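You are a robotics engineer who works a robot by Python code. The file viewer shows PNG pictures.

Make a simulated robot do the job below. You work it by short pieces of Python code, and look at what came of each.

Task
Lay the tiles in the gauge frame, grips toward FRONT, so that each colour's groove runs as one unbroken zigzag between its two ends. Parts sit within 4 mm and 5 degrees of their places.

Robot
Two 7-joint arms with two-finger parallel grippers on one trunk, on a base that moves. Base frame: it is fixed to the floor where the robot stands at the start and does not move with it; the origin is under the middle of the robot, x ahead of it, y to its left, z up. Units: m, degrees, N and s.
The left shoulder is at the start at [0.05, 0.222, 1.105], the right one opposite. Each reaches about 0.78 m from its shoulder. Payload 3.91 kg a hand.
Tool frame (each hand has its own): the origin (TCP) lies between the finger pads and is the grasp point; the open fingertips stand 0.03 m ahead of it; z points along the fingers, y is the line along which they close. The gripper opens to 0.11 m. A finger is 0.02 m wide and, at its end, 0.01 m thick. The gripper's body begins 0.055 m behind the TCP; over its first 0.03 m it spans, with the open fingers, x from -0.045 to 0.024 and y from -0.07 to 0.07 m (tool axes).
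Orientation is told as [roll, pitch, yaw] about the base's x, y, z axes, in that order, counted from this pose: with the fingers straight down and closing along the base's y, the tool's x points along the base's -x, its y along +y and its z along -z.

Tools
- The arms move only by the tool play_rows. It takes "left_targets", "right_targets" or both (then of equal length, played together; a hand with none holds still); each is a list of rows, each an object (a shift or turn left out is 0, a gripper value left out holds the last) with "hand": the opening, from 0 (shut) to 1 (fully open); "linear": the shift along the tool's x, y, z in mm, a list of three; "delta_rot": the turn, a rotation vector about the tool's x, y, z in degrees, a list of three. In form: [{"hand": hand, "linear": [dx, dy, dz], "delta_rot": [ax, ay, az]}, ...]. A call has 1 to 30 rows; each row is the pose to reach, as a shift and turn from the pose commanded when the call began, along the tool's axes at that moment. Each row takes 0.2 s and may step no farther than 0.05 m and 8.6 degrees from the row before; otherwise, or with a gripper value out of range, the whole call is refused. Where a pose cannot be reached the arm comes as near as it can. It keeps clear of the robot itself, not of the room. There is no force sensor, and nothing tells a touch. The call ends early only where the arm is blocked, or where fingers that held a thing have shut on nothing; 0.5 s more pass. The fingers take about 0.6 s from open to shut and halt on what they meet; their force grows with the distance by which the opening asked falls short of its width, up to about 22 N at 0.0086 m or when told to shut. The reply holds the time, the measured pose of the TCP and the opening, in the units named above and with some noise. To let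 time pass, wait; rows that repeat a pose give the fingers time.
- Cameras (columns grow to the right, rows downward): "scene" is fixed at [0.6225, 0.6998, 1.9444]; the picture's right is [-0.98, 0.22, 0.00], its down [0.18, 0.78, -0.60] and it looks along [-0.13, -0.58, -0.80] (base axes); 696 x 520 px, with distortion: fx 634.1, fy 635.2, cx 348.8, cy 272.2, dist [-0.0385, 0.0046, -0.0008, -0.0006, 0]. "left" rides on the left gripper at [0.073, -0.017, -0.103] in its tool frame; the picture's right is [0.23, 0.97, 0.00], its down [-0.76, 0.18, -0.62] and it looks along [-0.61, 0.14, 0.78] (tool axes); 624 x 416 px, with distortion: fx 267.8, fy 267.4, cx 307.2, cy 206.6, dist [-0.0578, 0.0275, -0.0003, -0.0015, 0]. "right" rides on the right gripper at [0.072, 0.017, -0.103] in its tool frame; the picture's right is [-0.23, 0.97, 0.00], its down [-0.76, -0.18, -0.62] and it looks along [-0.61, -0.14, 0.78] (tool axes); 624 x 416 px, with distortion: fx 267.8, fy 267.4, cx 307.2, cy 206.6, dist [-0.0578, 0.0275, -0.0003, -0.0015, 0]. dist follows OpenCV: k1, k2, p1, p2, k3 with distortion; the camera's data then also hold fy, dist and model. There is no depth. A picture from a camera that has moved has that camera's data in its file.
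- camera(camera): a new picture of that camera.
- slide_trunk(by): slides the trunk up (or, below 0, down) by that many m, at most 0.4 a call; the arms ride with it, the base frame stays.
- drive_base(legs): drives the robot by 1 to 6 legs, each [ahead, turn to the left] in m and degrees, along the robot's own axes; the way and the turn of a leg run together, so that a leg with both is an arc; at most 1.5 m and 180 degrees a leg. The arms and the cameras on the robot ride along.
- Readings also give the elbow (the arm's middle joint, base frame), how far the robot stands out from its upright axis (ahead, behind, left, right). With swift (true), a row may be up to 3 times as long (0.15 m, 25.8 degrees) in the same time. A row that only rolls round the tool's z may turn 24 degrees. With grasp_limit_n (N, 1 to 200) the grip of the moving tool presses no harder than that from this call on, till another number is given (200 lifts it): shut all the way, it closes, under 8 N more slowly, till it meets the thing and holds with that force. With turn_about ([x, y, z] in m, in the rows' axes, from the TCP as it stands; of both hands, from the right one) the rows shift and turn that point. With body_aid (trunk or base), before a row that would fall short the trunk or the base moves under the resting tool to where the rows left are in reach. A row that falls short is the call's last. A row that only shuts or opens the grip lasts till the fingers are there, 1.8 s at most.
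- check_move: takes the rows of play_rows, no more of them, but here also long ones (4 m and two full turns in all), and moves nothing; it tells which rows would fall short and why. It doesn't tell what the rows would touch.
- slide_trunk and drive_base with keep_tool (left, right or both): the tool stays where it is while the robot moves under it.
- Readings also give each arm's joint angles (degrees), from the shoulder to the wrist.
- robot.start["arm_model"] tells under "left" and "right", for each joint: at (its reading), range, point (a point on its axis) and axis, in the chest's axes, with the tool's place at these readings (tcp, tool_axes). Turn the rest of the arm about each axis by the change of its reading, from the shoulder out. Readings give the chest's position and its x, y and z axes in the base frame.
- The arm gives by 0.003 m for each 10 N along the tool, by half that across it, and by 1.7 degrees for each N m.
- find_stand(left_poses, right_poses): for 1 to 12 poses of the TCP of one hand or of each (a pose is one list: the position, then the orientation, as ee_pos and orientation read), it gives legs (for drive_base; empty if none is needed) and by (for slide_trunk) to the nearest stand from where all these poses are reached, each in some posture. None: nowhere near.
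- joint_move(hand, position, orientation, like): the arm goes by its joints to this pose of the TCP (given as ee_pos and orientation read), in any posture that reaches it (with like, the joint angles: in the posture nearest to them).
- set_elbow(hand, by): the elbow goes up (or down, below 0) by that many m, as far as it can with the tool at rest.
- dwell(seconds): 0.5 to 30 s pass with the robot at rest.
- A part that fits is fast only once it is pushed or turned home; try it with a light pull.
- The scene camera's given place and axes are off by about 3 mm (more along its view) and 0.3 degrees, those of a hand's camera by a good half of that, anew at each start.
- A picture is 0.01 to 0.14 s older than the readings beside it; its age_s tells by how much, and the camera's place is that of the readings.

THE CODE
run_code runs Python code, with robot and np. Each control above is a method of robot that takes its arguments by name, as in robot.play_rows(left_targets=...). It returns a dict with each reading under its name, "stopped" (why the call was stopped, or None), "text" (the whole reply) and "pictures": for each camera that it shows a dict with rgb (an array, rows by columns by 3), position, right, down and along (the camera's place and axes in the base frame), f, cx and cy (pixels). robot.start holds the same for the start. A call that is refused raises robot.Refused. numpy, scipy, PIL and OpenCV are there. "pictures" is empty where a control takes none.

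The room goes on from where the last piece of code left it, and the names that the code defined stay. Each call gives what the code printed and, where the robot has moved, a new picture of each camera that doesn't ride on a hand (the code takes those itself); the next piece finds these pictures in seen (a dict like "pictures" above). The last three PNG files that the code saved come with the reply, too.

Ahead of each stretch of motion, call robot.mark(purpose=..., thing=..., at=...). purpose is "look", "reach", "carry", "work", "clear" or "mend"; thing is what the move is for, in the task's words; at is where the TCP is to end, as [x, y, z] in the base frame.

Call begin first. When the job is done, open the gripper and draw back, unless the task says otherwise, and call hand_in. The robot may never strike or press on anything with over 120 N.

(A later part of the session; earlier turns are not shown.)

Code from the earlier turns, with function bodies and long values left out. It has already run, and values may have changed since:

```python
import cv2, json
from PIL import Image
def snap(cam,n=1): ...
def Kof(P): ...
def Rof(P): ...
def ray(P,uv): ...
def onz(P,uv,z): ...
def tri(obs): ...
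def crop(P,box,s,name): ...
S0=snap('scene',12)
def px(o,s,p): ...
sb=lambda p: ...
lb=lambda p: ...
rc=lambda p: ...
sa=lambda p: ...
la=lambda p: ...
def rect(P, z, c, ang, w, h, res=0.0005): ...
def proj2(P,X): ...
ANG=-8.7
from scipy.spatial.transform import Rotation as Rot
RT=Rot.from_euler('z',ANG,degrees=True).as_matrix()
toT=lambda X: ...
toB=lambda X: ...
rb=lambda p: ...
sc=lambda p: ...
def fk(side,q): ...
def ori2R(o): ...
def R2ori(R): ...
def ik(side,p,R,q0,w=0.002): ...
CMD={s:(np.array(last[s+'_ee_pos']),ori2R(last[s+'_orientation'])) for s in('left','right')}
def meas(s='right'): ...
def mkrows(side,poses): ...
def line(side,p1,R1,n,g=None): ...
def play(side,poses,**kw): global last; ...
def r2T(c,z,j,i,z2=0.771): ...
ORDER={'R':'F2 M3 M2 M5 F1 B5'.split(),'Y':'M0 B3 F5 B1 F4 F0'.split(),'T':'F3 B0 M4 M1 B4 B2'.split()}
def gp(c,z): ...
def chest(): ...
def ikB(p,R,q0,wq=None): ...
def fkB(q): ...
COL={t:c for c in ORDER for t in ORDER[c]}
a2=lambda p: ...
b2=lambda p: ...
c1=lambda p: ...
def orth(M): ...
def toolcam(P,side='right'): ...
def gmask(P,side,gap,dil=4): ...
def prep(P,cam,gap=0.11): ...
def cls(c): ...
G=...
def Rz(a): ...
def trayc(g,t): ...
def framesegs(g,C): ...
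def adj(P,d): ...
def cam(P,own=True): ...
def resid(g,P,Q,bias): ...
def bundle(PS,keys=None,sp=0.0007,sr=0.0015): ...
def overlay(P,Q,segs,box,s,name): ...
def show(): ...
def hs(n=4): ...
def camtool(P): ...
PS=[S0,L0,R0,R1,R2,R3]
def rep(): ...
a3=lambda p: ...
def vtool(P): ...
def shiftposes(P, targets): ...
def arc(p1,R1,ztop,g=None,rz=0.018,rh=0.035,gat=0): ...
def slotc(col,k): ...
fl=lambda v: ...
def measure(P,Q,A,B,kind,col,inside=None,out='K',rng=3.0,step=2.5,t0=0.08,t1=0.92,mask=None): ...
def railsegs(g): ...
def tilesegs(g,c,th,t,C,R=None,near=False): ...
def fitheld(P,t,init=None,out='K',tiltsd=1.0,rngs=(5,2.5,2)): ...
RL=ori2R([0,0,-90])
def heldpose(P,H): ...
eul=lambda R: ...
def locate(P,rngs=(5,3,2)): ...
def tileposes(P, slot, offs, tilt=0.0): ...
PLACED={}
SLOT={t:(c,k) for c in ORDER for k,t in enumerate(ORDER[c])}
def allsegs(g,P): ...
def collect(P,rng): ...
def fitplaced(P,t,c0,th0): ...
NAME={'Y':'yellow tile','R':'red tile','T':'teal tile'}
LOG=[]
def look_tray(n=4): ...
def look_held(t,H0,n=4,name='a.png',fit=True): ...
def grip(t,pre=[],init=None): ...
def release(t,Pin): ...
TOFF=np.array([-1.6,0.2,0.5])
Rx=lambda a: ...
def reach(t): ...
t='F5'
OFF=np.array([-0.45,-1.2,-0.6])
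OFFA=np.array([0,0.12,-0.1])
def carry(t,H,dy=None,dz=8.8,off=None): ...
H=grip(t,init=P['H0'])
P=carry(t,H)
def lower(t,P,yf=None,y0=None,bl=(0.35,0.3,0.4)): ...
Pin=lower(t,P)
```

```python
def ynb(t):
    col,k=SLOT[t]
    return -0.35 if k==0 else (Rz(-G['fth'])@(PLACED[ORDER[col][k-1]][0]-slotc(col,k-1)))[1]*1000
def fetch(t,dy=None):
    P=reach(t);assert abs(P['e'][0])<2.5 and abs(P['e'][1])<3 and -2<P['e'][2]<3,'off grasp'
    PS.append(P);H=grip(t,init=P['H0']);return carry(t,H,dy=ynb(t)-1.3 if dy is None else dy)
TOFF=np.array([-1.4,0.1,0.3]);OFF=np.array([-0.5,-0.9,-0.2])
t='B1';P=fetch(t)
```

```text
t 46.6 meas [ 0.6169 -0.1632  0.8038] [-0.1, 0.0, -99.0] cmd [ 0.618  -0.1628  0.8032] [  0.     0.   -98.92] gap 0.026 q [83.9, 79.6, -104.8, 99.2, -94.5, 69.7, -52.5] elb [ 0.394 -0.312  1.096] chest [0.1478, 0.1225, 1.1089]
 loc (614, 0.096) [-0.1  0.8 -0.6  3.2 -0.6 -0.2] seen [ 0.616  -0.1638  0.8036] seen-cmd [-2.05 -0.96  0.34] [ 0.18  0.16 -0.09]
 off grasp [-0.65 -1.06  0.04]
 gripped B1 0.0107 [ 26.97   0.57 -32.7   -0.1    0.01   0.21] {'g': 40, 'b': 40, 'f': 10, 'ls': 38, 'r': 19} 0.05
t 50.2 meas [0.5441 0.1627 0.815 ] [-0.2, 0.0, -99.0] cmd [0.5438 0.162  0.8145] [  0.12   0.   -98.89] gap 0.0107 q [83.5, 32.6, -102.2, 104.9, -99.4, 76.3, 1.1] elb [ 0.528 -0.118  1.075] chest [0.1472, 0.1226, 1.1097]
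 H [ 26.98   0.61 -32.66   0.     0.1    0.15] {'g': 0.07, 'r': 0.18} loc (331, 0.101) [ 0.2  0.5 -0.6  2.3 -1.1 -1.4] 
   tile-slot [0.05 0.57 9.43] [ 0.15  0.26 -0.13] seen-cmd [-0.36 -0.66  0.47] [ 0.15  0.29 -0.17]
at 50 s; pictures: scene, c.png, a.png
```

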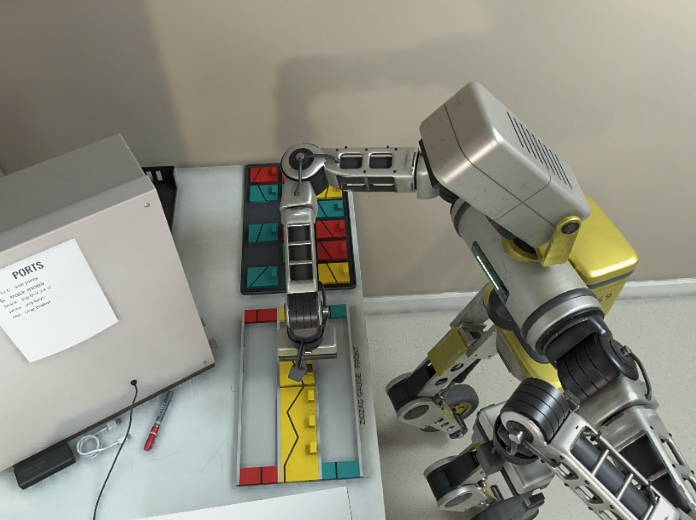

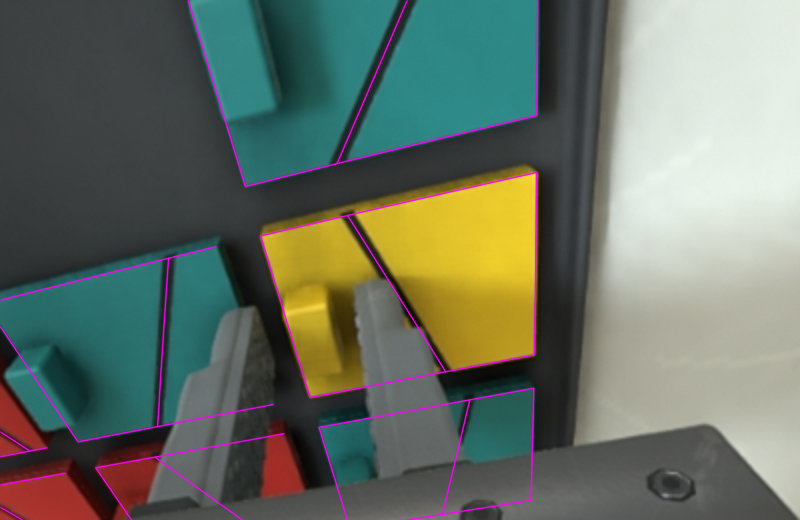

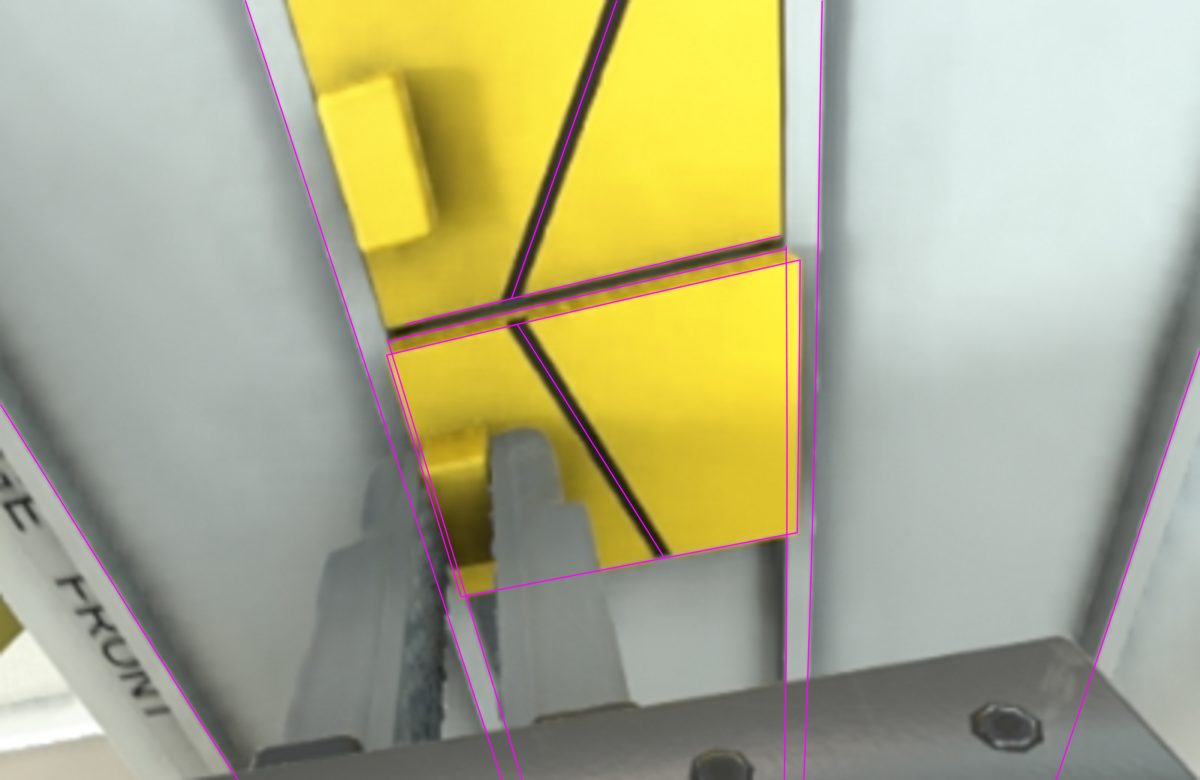

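```python
def put(t,P,yf=None,y0=None):
    yf=ynb(t)+0.35 if yf is None else yf;y0=yf-1.5 if y0 is None else y0
    for i in range(3):
        assert P['st'][0]>90 and P['st'][1]<0.3 and P['chk']['g']<0.3 and P['e'][2]>6.5 and abs(P['e'][0])<3,'bad fit'
        if abs(P['e'][0])<0.6 and abs(P['ea'][2])<0.5 and abs(P['e'][1]-y0)<1.8: break
        P['ea'][2]*=0.7;b=(P['sc']-OFF)*0.25*(i==0)
        play('right',tileposes(P,SLOT[t],[np.array([0,y0,7.9])+b*[1,1,0]]));P=look_held(t,P['H'])
    else: raise RuntimeError('not aligned')
    global Pin
    Pin=lower(t,P,yf,y0,bl=(0.3,0.2,0.35) if i==0 else (0,0,0.2));return release(t,Pin)
Prel=put(t,P)
t='F4';P=fetch(t)
```

```text
H [ 26.98   0.61 -32.66   0.     0.1    0.15] {'g': 0.06, 'r': 0.23} loc (345, 0.099) [ 0.9 -0.   1.2  1.8  0.2 -0.1] 
   tile-slot [-0.36  1.88  0.25] [ 0.22  0.11 -0.05] seen-cmd [-0.85 -0.76  0.01] [ 0.22  0.13 -0.17]
 rel (341, 0.11) [-0.08 -0.02 -0.04]
 placed B1 ('Y', 3) [-0.36  1.82  0.  ] -0.09 34 0.03
t 55.9 meas [ 0.4534 -0.3621  0.8041] [-0.1, 0.1, -98.9] cmd [ 0.4542 -0.3617  0.8032] [  0.     0.   -98.92] gap 0.0259 q [87.1, 119.8, -110.9, 103.7, -94.3, 67.0, -88.6] elb [ 0.191 -0.351  1.108] chest [0.1478, 0.1222, 1.1079]
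 loc (574, 0.098) [-0.4  0.1  0.3 -0.1 -0.8 -0.8] seen [ 0.4532 -0.3622  0.8035] seen-cmd [-0.94 -0.57  0.21] [ 0.15  0.16 -0.01]
 off grasp [ 0.46 -0.67 -0.09]
 gripped F4 0.0111 [ 26.94   0.1  -32.63  -0.12  -0.08   0.11] {'g': 25, 'b': 40, 'f': 10, 'ls': 39, 'r': 20} 0.06
t 60.2 meas [0.5444 0.1086 0.815 ] [-0.1, 0.1, -98.9] cmd [0.5438 0.1084 0.8144] [  0.12   0.   -98.79] gap 0.0111 q [83.8, 42.8, -103.3, 111.7, -100.9, 75.5, -2.2] elb [ 0.514 -0.168  1.079] chest [0.1479, 0.1222, 1.1084]
 H [ 26.93   0.12 -32.61  -0.11   0.01   0.06] {'g': 0.05, 'r': 0.11} loc (328, 0.117) [-0.1  0.3  0.5  2.2 -0.2  0.3] 
   tile-slot [0.24 1.04 8.58] [ 0.13  0.16 -0.13] seen-cmd [-0.17 -0.5  -0.36] [ 0.24  0.27 -0.18]
at 60 s; pictures: scene, b.png, c.png, a.png
```

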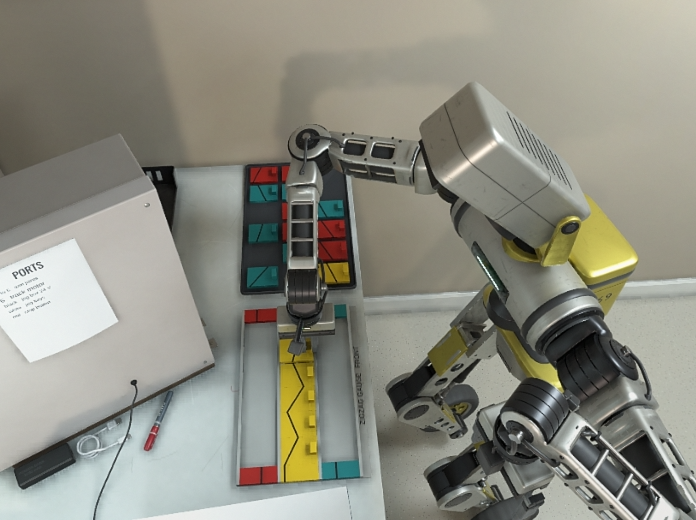

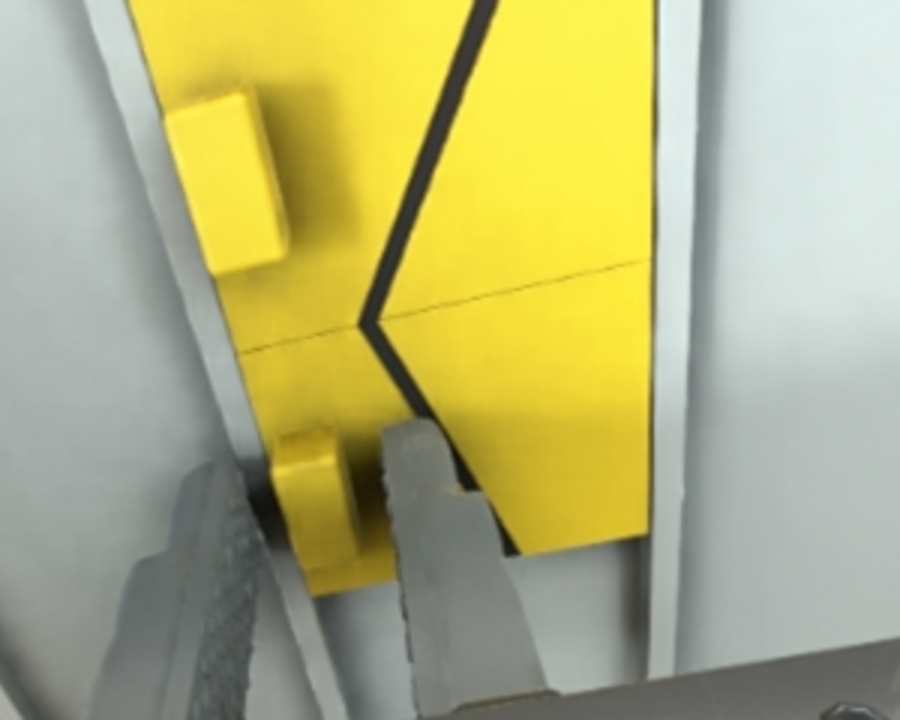

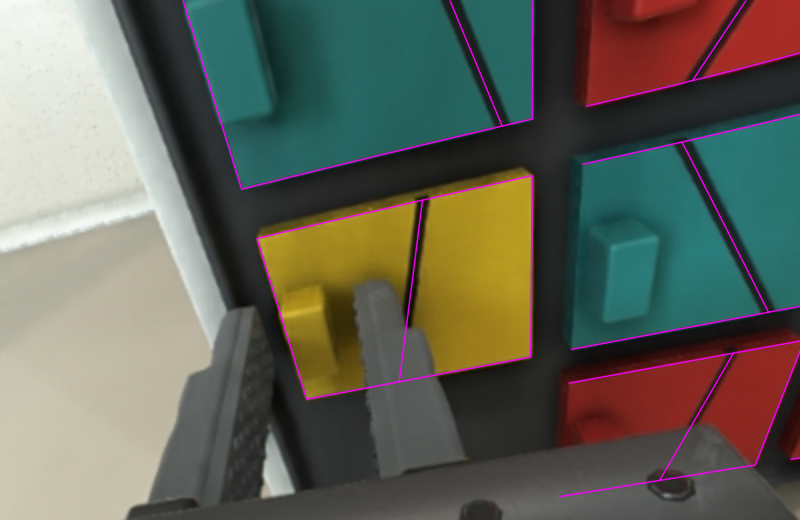

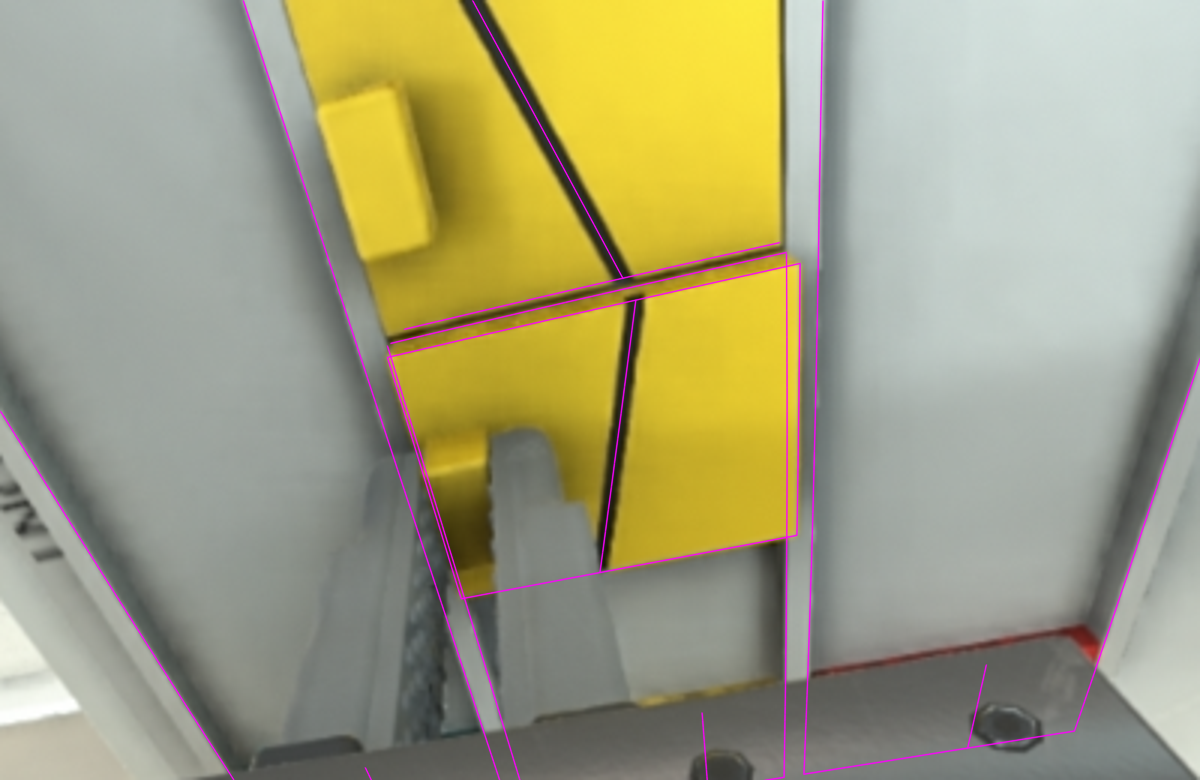

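```python
Prel=put(t,P,y0=ynb(t)-1.5)
t='F0';P=reach(t)
S1=prep(snap('scene',8),'scene');S1['d']=S0['d']
Image.fromarray(rect(dict(cam(S1)),G['fz'],toB([G['fx'],G['fy'],0]),ANG+G['fth'],0.42,0.26,0.0003)).save('a.png')
```

```text
H [ 26.93   0.12 -32.61  -0.11   0.01   0.06] {'g': 0.09, 'r': 0.1} loc (348, 0.122) [0.9 0.5 0.5 4.1 0.7 0.3] 
   tile-slot [-0.4   2.06  0.65] [ 0.07  0.11 -0.04] seen-cmd [-0.7  -0.66 -0.08] [ 0.18  0.21 -0.17]
 rel (345, 0.128) [-0.12 -0.03 -0.1 ]
 placed F4 ('Y', 4) [-0.32  1.79  0.  ] 0.03 44 0.05
t 64.5 meas [ 0.4566 -0.0973  0.8028] [-0.1, 0.0, -98.8] cmd [ 0.4545 -0.0962  0.8032] [  0.     0.   -98.92] gap 0.0258 q [81.3, 91.0, -112.0, 137.5, -113.5, 69.7, -22.4] elb [ 0.337 -0.335  1.1  ] chest [0.1471, 0.122, 1.1092]
 loc (279, 0.209) [-1.4  1.5  5.4 16.8 19.8  4.4] seen [ 0.4547 -0.1004  0.7989] seen-cmd [ 0.19 -4.21 -4.31] [ 0.85 -1.16  0.58]
 off grasp [ 1.59 -4.31 -4.61]
at 65 s; pictures: scene, b.png, c.png, a.png
```

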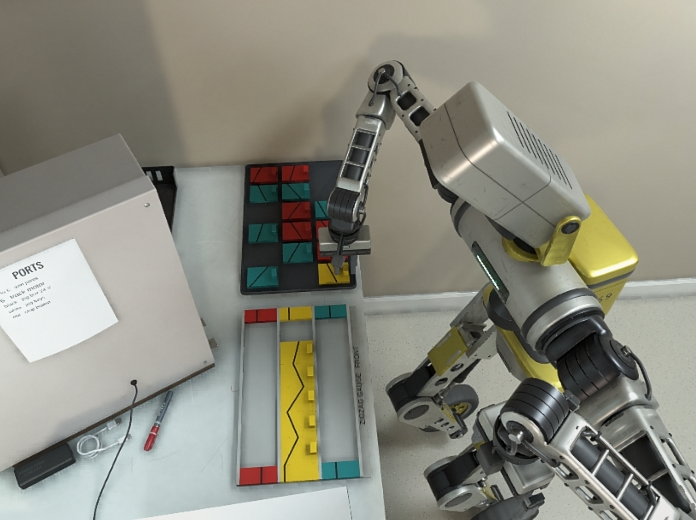

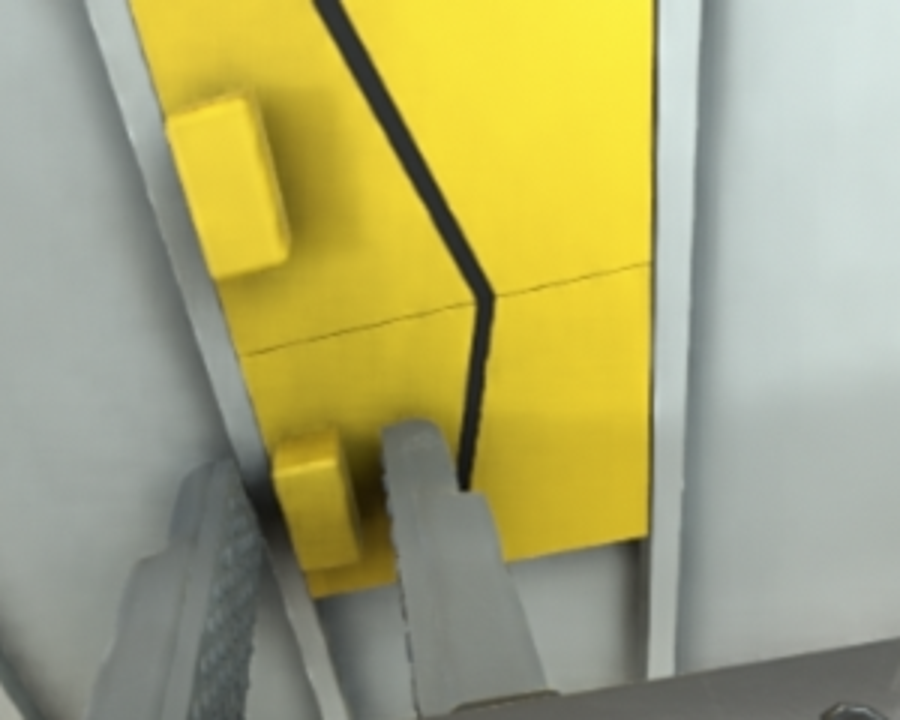

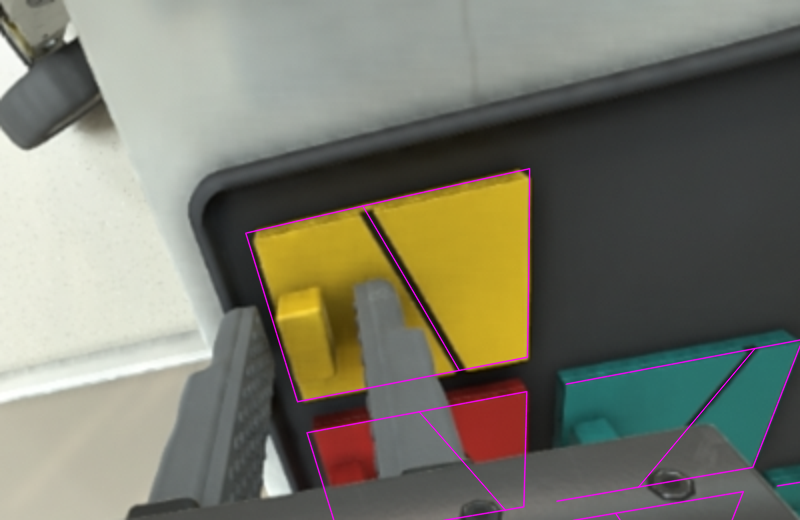

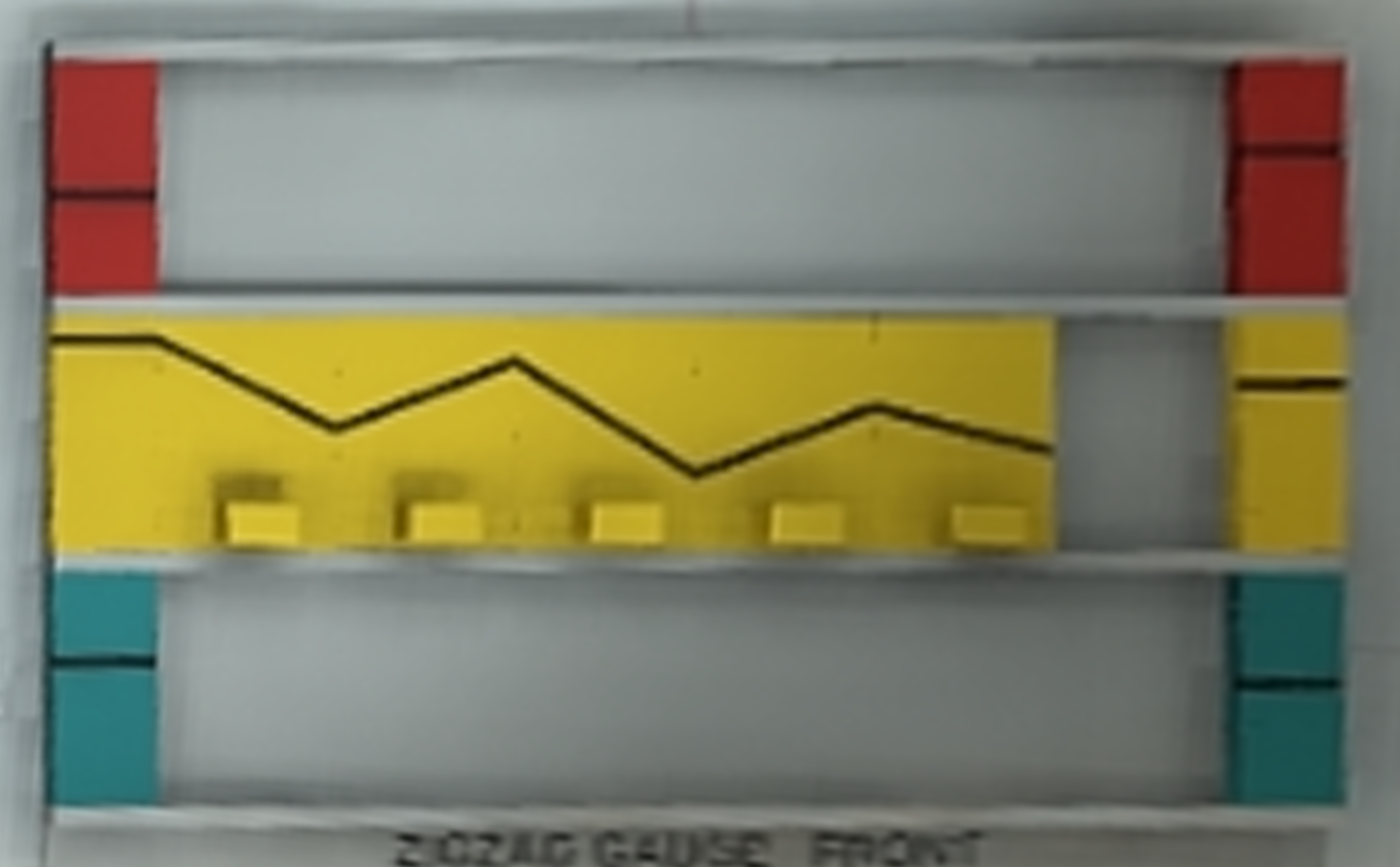

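```python
def collect(P,rng):
    Q=cam(P);P['obs']={}
    for k,(A,B,kind,ins) in allsegs(G,P).items():
        if k[1]=='ls' and rng>2.2: continue
        E=k[0][0];col='G' if E=='W' else k[0][1] if E=='E' else COL[k[0][-2:]]
        mk=P.get('mask2')
        if mk is not None and rng<2.2 and k[1] in('r','i'): mk=P.setdefault('mask3',cv2.erode(mk,np.ones((7,7),np.uint8))|P['mask'])
        m=measure(P,Q,A,B,kind,col,ins,'G' if E in'EWP' else 'S' if k[1]=='ls' else 'K',1.3 if k[1]=='ls' else rng,mask=mk)
        if m is not None: P['obs'][k]=m
print(locate(P));e=(vtool(P)[0]-trayc(G,t)-[-0.027,0.0005,0.0327])*1000;print(e)
assert np.abs(e).max()<2.6
H=grip(t,init=P['H0']);P=carry(t,H,dy=0.6)
```

```text
(311, 0.119, array([-0.0034, -0.9346, -0.12  , -0.0073,  0.2485,  0.1721]))
[ 1.3329 -0.6205 -0.5993]
 gripped F0 0.0108 [ 26.96   0.09 -31.74  -0.33   0.06  -0.01] {'g': 40, 'b': 40, 'f': 10, 'ls': 38, 'r': 20} 0.05
t 67.5 meas [0.5429 0.0542 0.8123] [-0.1, 0.0, -98.8] cmd [0.5437 0.0543 0.8135] [  0.12   0.   -98.67] gap 0.0108 q [83.9, 53.3, -104.6, 116.9, -102.4, 74.4, -7.3] elb [ 0.49  -0.217  1.083] chest [0.147, 0.122, 1.1097]
 H [ 26.98   0.06 -31.8    0.02   0.05   0.02] {'g': 0.06, 'r': 9} loc (436, 0.119) [-0.5  0.9  0.1  3.6 -1.6 -1.7] 
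   tile-slot [-1.26  0.76  7.99] [ 0.29  0.18 -0.03] seen-cmd [-1.71 -0.83 -0.89] [ 0.27  0.24 -0.16]
at 68 s; pictures: scene, a.png
```

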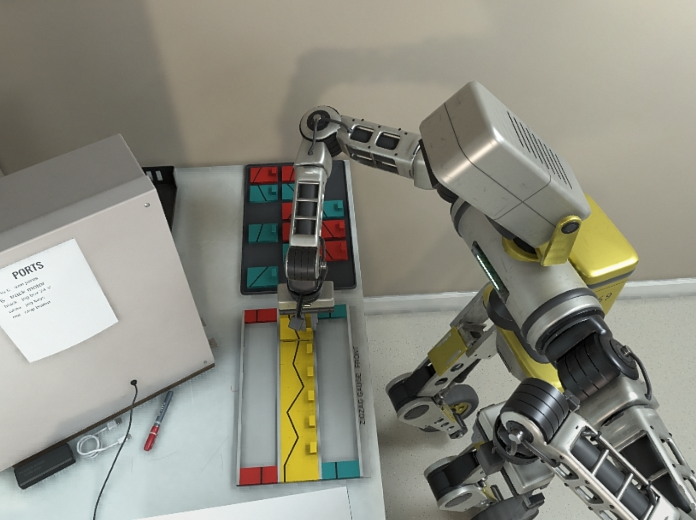

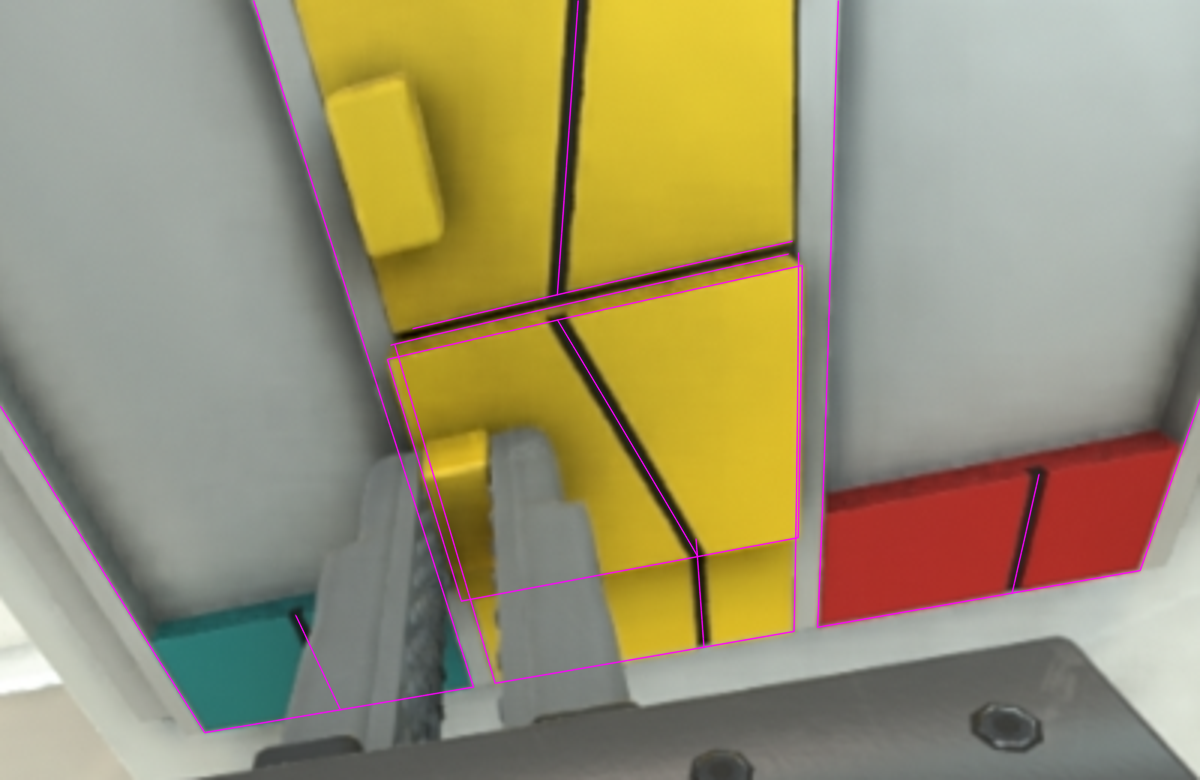

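```python
def align(t,P,y,z=7.7,bl=0.25):
    P['ea'][2]*=0.7;b=(P['sc']-OFF)*bl
    play('right',tileposes(P,SLOT[t],[np.array([0.1,y,z])+b*[1,1,0]]));return look_held(t,P['H'])
PS.append(P)
P=align(t,P,0.95)
```

```text
H [ 26.97   0.06 -31.83   0.09  -0.03   0.01] {'g': 0.06, 'r': 9} loc (442, 0.131) [-0.5  0.5  1.2  1.   0.6 -2.2] 
   tile-slot [-0.11 -0.05  7.78] [ 0.36  0.11 -0.03] seen-cmd [-1.6  -1.85 -0.77] [ 0.27  0.26 -0.17]
at 68 s; pictures: scene, a.png
```

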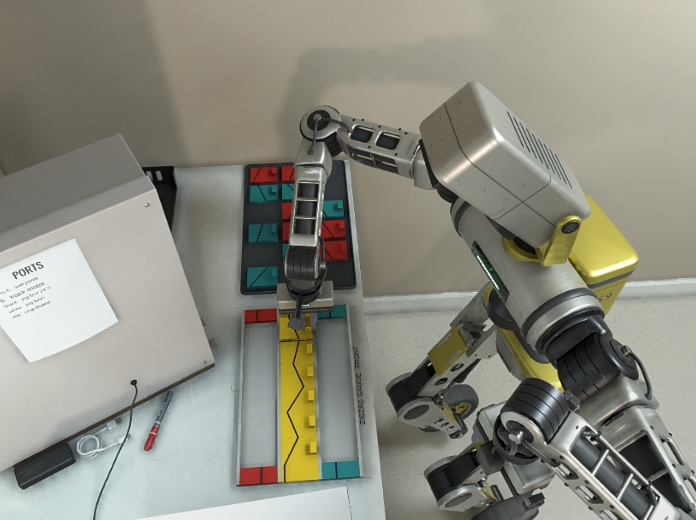

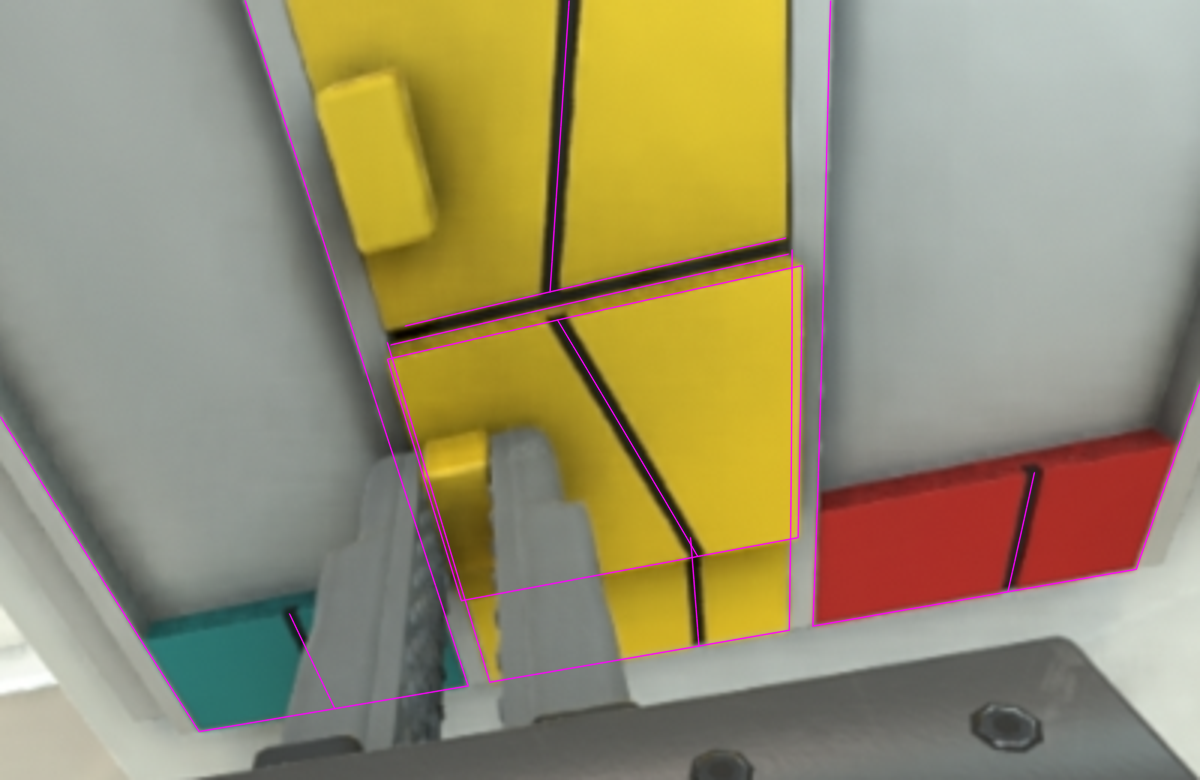

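```python
def lowerlast(t,P,y):
    P['ea'][2]*=0.6
    play('right',tileposes(P,SLOT[t],[(0.1,y,7.4),(0.1,y,5.6),(0.1,y,3),(0.1,y,0.4)]))
    return look_held(t,P['H'],name='b.png',fit=False)
Pin=lowerlast(t,P,0.95);Prel=release(t,Pin)
```

```text
H [ 26.97   0.06 -31.83   0.09  -0.03   0.01] {'g': 0.07, 'r': 9} loc (408, 0.133) [ 0.5  0.5 -0.1  2.4  0.6 -1.2] 
   tile-slot [0.35 1.94 1.68] [ 0.38  0.07 -0.06] seen-cmd [-1.37 -0.84  0.49] [ 0.28  0.23 -0.22]
 rel (388, 0.135) [-0.63  0.22 -0.57]
 placed F0 ('Y', 5) [0.12 1.87 0.  ] -0.07 32 0.02
at 70 s; pictures: scene, b.png
```

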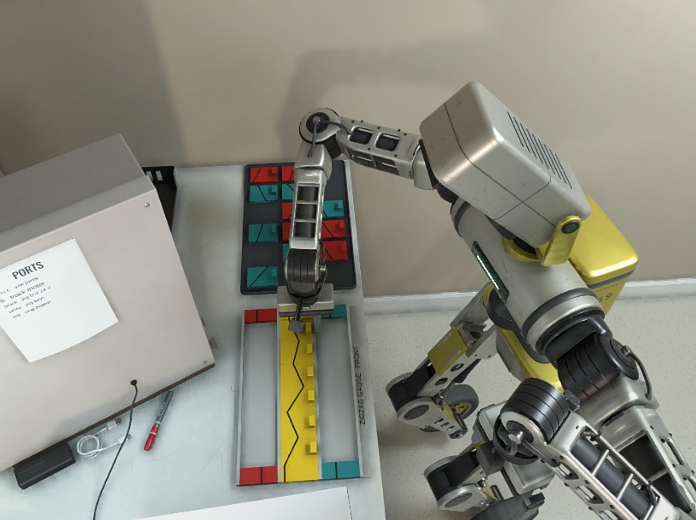

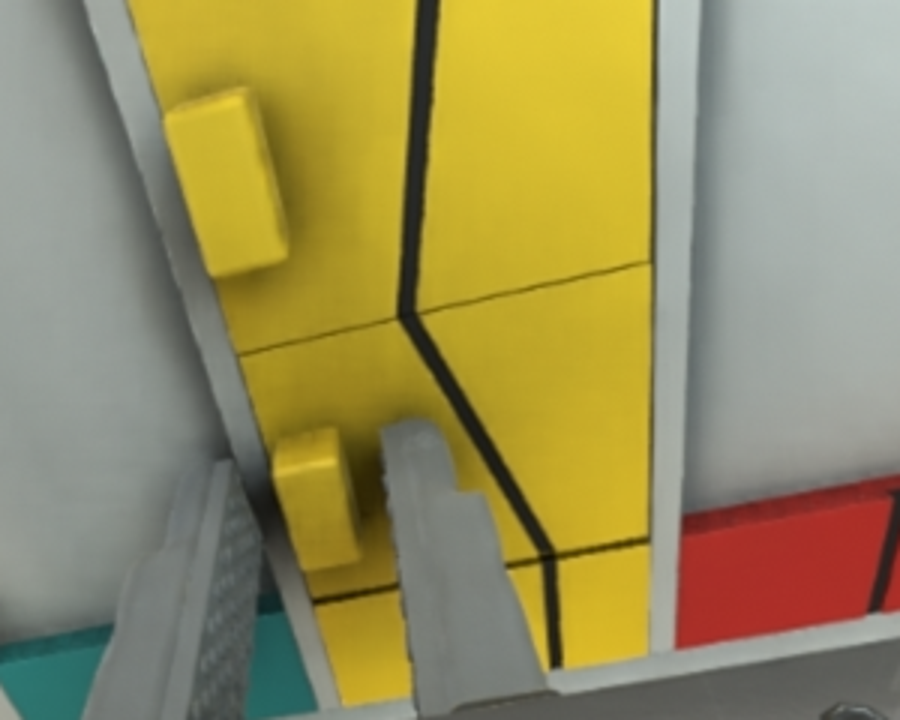

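```python
def fetch(t,dy=None):
    P=reach(t);assert abs(P['e'][0])<2.5 and abs(P['e'][1])<3 and -2<P['e'][2]<3,'off grasp'
    H=grip(t,init=P['H0']);return carry(t,H,dy=ynb(t)-1.6 if dy is None else dy,dz=9.0)
OFF=np.array([-0.65,-0.9,-0.2]);OFFA=np.array([0.1,0.18,-0.15]);TOFF=np.array([-1.2,-0.3,0.1])
t='F2';P=fetch(t)
```

```text
t 72.8 meas [ 0.4533 -0.2289  0.8029] [-0.2, 0.1, -98.8] cmd [ 0.4541 -0.2285  0.8034] [  0.     0.   -98.92] gap 0.0257 q [85.4, 113.9, -113.2, 126.3, -105.4, 67.1, -58.0] elb [ 0.219 -0.353  1.11 ] chest [0.1469, 0.1219, 1.1091]
 loc (626, 0.098) [-1.1 -1.4 -0.1 -0.7 -1.5 -0.3] seen [ 0.452  -0.2294  0.802 ] seen-cmd [-2.16 -0.85 -1.43] [0.07 0.23 0.03]
 off grasp [-0.96 -0.55 -1.53]
 gripped F2 0.0109 [ 26.98   0.33 -31.11  -0.12   0.31  -0.01] {'g': 40, 'b': 40, 'f': 10, 'ls': 38, 'r': 19} 0.07
t 77.5 meas [0.6215 0.3239 0.813 ] [0.1, 0.0, -98.9] cmd [0.6208 0.3224 0.8131] [  0.18  -0.1  -98.62] gap 0.0109 q [80.9, -3.4, -97.5, 49.4, -92.5, 78.9, -19.5] elb [0.509 0.063 1.056] chest [0.1475, 0.1226, 1.1084]
 H [ 26.95   0.35 -30.99   0.13   0.3   -0.  ] {'g': 0.14, 'r': 0.19} loc (404, 0.142) [1.7 0.6 0.8 0.2 1.3 1.3] 
   tile-slot [ 0.89 -0.38  8.68] [ 0.11  0.19 -0.12] seen-cmd [ 0.2   0.73 -0.69] [ 0.08  0.07 -0.28]
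at 78 s; pictures: scene, c.png, a.png
```

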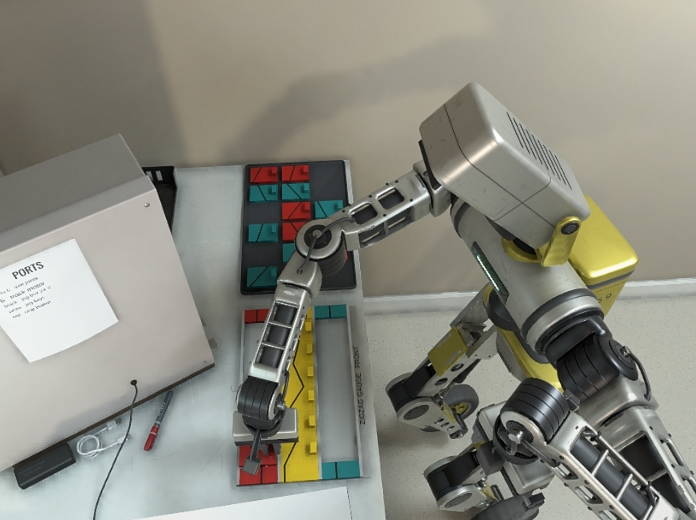

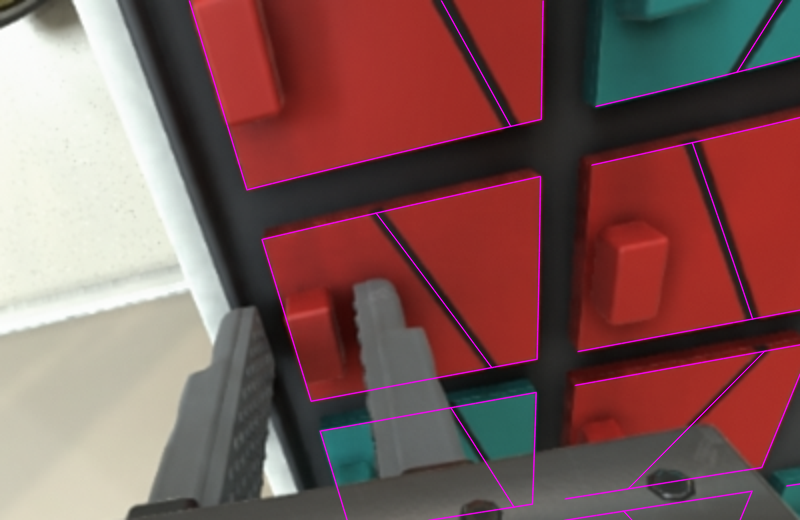

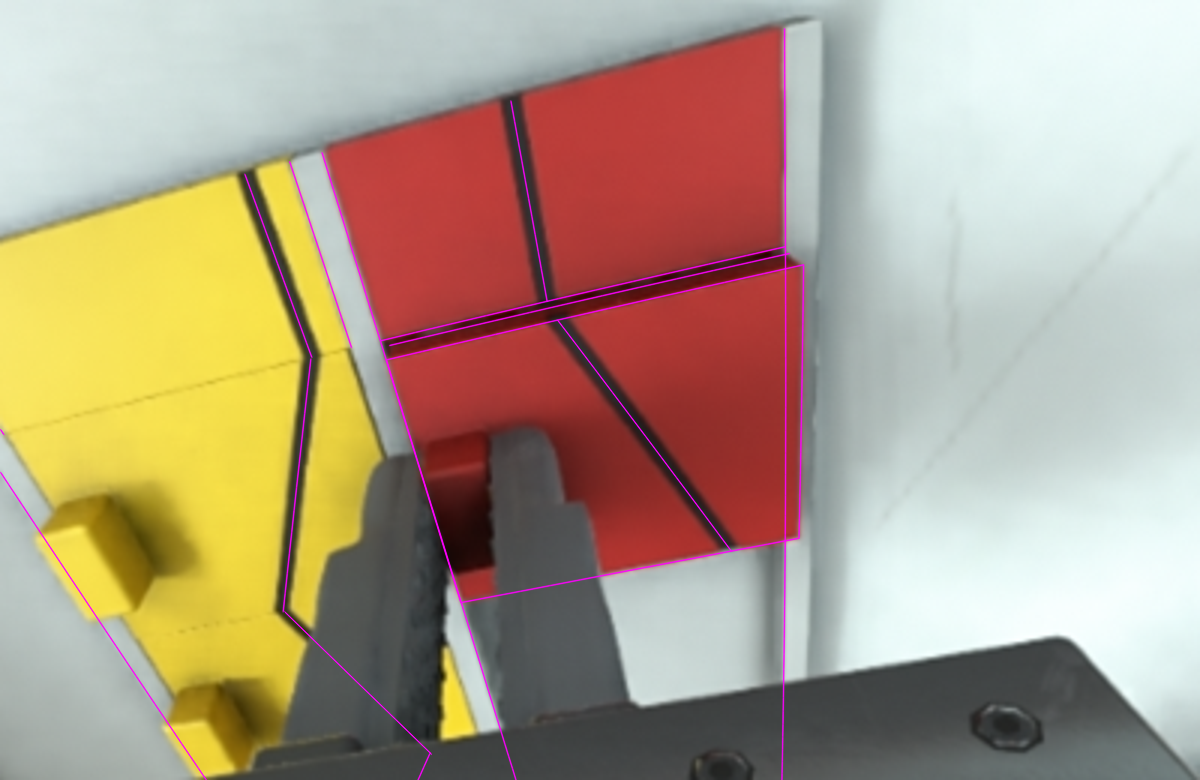

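```python
TOFF=np.array([-1.4,-0.4,-0.6])
def release(t,Pin):
    assert Pin['e'][2]<2.2 and Pin['chk']['g']<0.8,'not seated'
    robot.mark(purpose='clear',thing=NAME[COL[t]],at=fl(CMD['right'][0]))
    play('right',[(*CMD['right'],0.24)])
    P=hs(4);P['tiles']=set();P['placed']=dict(PLACED);P['mask2']=P['mask']|Pin['mask2'];P['mask3']=P['mask2'];st=locate(P)
    print(' rel',st[:2],((vtool(P)[0]-vtool(Pin)[0])*1000).round(2))
    fitplaced(P,t,Pin['c'],eul(Pin['Rt'])[2]);crop(P,(200,0,500,240),3,'b.png');return P
Prel=put(t,P)
t='M3';P=fetch(t)
```

```text
H [ 27.02   0.19 -31.33  -0.05   0.2   -0.02] {'g': 0.11, 'r': 0.13} loc (444, 0.122) [0.  0.3 1.6 0.3 1.7 2.2] 
   tile-slot [ 0.42 -1.68  8.07] [-0.11  0.03 -0.09] seen-cmd [ 0.3   0.33 -0.21] [ 0.04  0.01 -0.31]
 H [ 27.02   0.19 -31.33  -0.05   0.2   -0.02] {'g': 0.09, 'r': 0.15} loc (391, 0.141) [ 0.3 -0.7 -0.7  0.2  0.4  0.6] 
   tile-slot [-0.07 -0.83  0.52] [-0.16  0.1   0.39] seen-cmd [ 0.28 -0.67 -0.05] [-0.01  0.08  0.12]
 rel (370, 0.141) [-0.02 -0.01 -0.83]
 placed F2 ('R', 0) [ 0.07 -0.87  0.  ] 0.53 63 0.05
t 84.0 meas [ 0.534  -0.2945  0.8024] [0.2, 0.2, -98.9] cmd [ 0.5361 -0.2949  0.8041] [  0.     0.   -98.92] gap 0.0262 q [85.2, 103.4, -108.9, 102.6, -94.1, 66.5, -73.3] elb [ 0.274 -0.349  1.109] chest [0.1486, 0.1236, 1.1092]
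 loc (465, 0.107) [-0.7  0.3  0.  -0.6 -1.8 -0.5] seen [ 0.5333 -0.2936  0.8022] seen-cmd [-2.79  1.31 -1.96] [ 0.17 -0.16  0.05]
 off grasp [-1.39  1.71 -1.36]
 gripped M3 0.011 [ 26.79  -1.84 -31.04  -0.28   0.08  -0.27] {'g': 26, 'b': 40, 'f': 8, 'ls': 38, 'r': 19} 0.07
t 88.7 meas [0.6196 0.2702 0.8118] [0.0, 0.0, -98.4] cmd [0.6209 0.2697 0.813 ] [  0.18  -0.1  -98.37] gap 0.011 q [82.2, 9.1, -99.3, 66.5, -93.0, 77.3, -15.2] elb [0.527 0.002 1.064] chest [0.1486, 0.1236, 1.109]
 H [ 26.94  -1.88 -31.07  -0.29   0.49  -0.27] {'g': 0.05, 'r': 0.21} loc (311, 0.097) [ 0.2  1.1  0.8  1.4 -2.3  1.7] 
   tile-slot [-0.61 -2.6   7.71] [-0.17  0.4  -0.04] seen-cmd [-1.46 -1.04 -1.49] [ 0.22  0.09 -0.18]
at 89 s; pictures: scene, b.png, c.png, a.png
```

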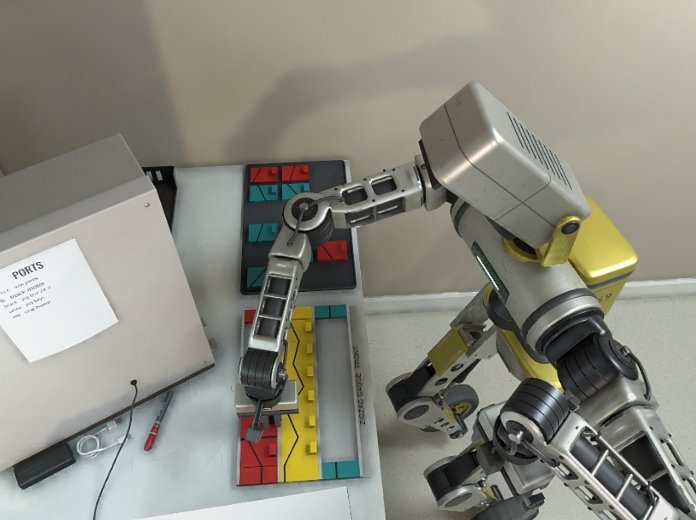

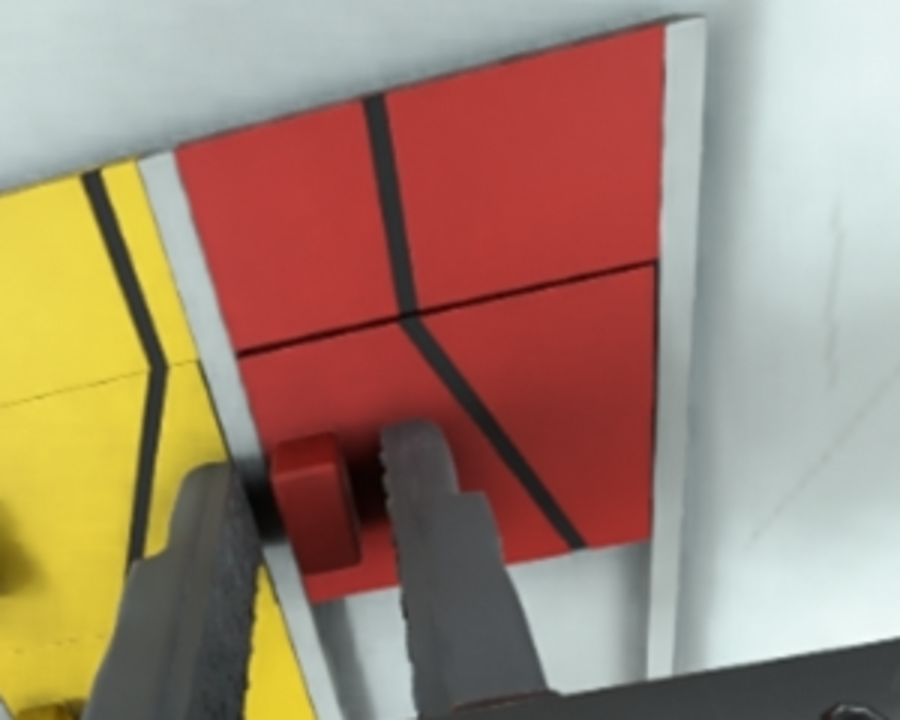

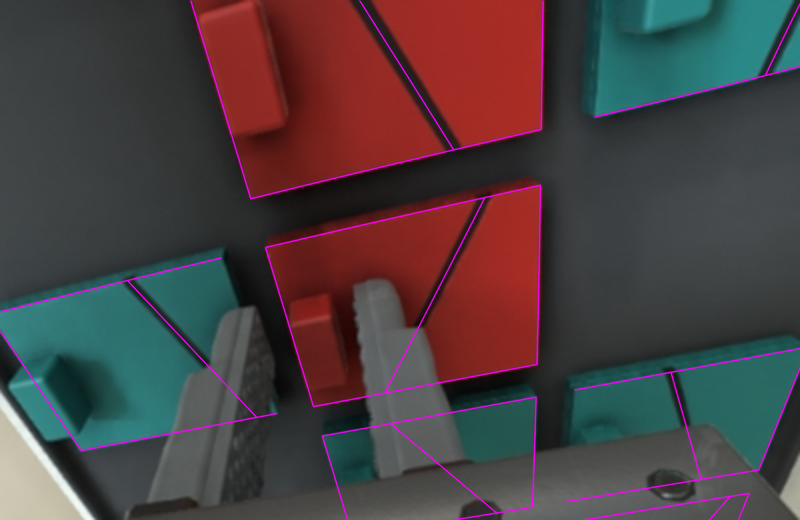

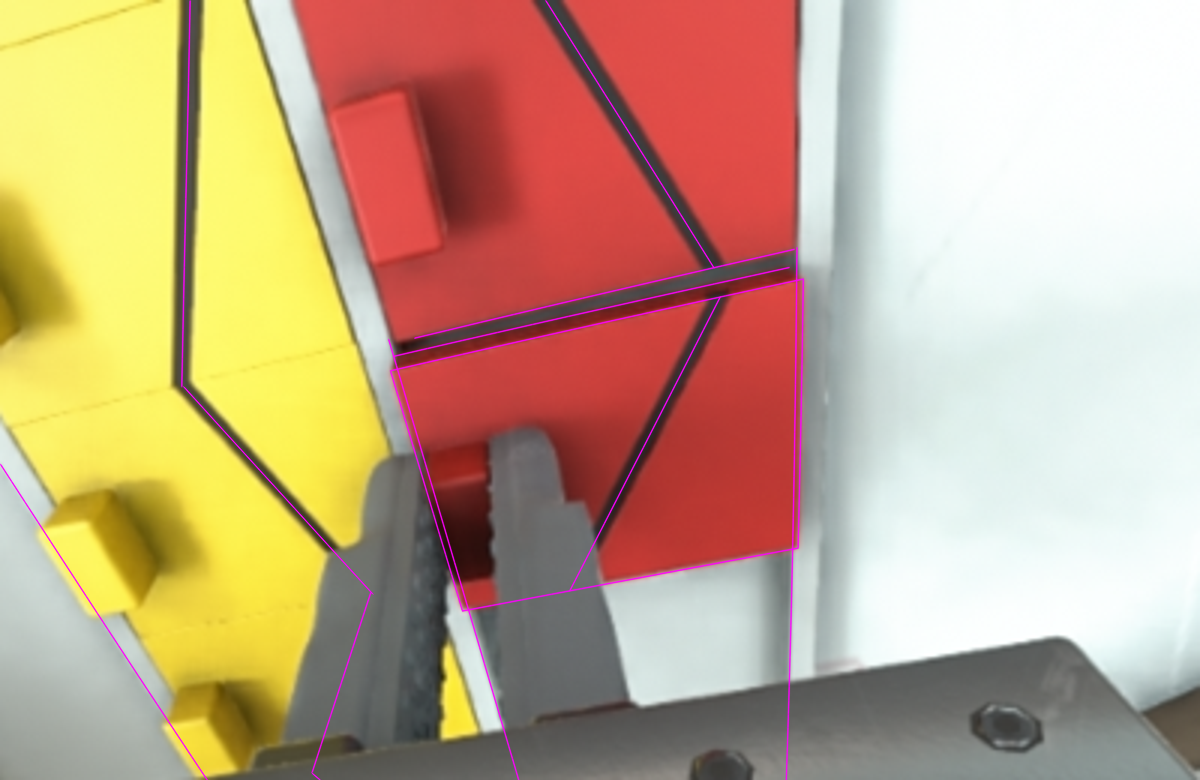

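```python
DT=np.array([-1.0,0.7,-0.1])
def upd():
    global OFF,TOFF,OFFA
    E=np.array([e-(DT if p[1]<0 else 0) for p,e,a in LOG if np.abs(a).max()<0.7]);A=np.array([a for p,e,a in LOG if np.abs(a).max()<0.7 and p[1]>0])
    w=0.7**np.arange(len(E))[::-1];OFF=w@E/w.sum();TOFF=OFF+DT-[0,0,0.4]
    w=0.85**np.arange(len(A))[::-1];OFFA=w@A/w.sum()
upd();print(OFF,TOFF,OFFA)
def pushnb(t,y):
    col,k=SLOT[t]
    for j in range(k-1,-1,-1):
        n=ORDER[col][j];c,th=PLACED[n];yn=(c-slotc(col,j))[1]*1000;y=min(y-0.6,0.3+0.6*j)
        if y<=yn: break
        PLACED[n]=(c+[0,(y-yn)/1000,0],G['fth']+(th-G['fth'])*(0.3 if y-yn>0.3 else 1))
pushnb(t,0.7)
Pin=lower(t,P,0.7,-2.2,bl=(0.1,0.2,0.3));Prel=release(t,Pin)
```

```text
[-0.9236 -0.3931 -1.0001] [-1.9236  0.3069 -1.5001] [ 0.1366  0.1415 -0.165 ]
 H [ 26.94  -1.88 -31.07  -0.29   0.49  -0.27] {'g': 0.06, 'r': 0.18} loc (268, 0.079) [ 1.1  1.5  0.2  2.6 -1.1  0.4] 
   tile-slot [0.66 0.7  1.64] [-0.21  0.41 -0.11] seen-cmd [-0.74 -0.84 -0.1 ] [ 0.18  0.1  -0.28]
 rel (257, 0.08) [-0.08  0.56 -0.11]
 placed M3 ('R', 1) [0.63 0.45 0.  ] -0.05 43 0.07
at 91 s; pictures: scene, b.png
```

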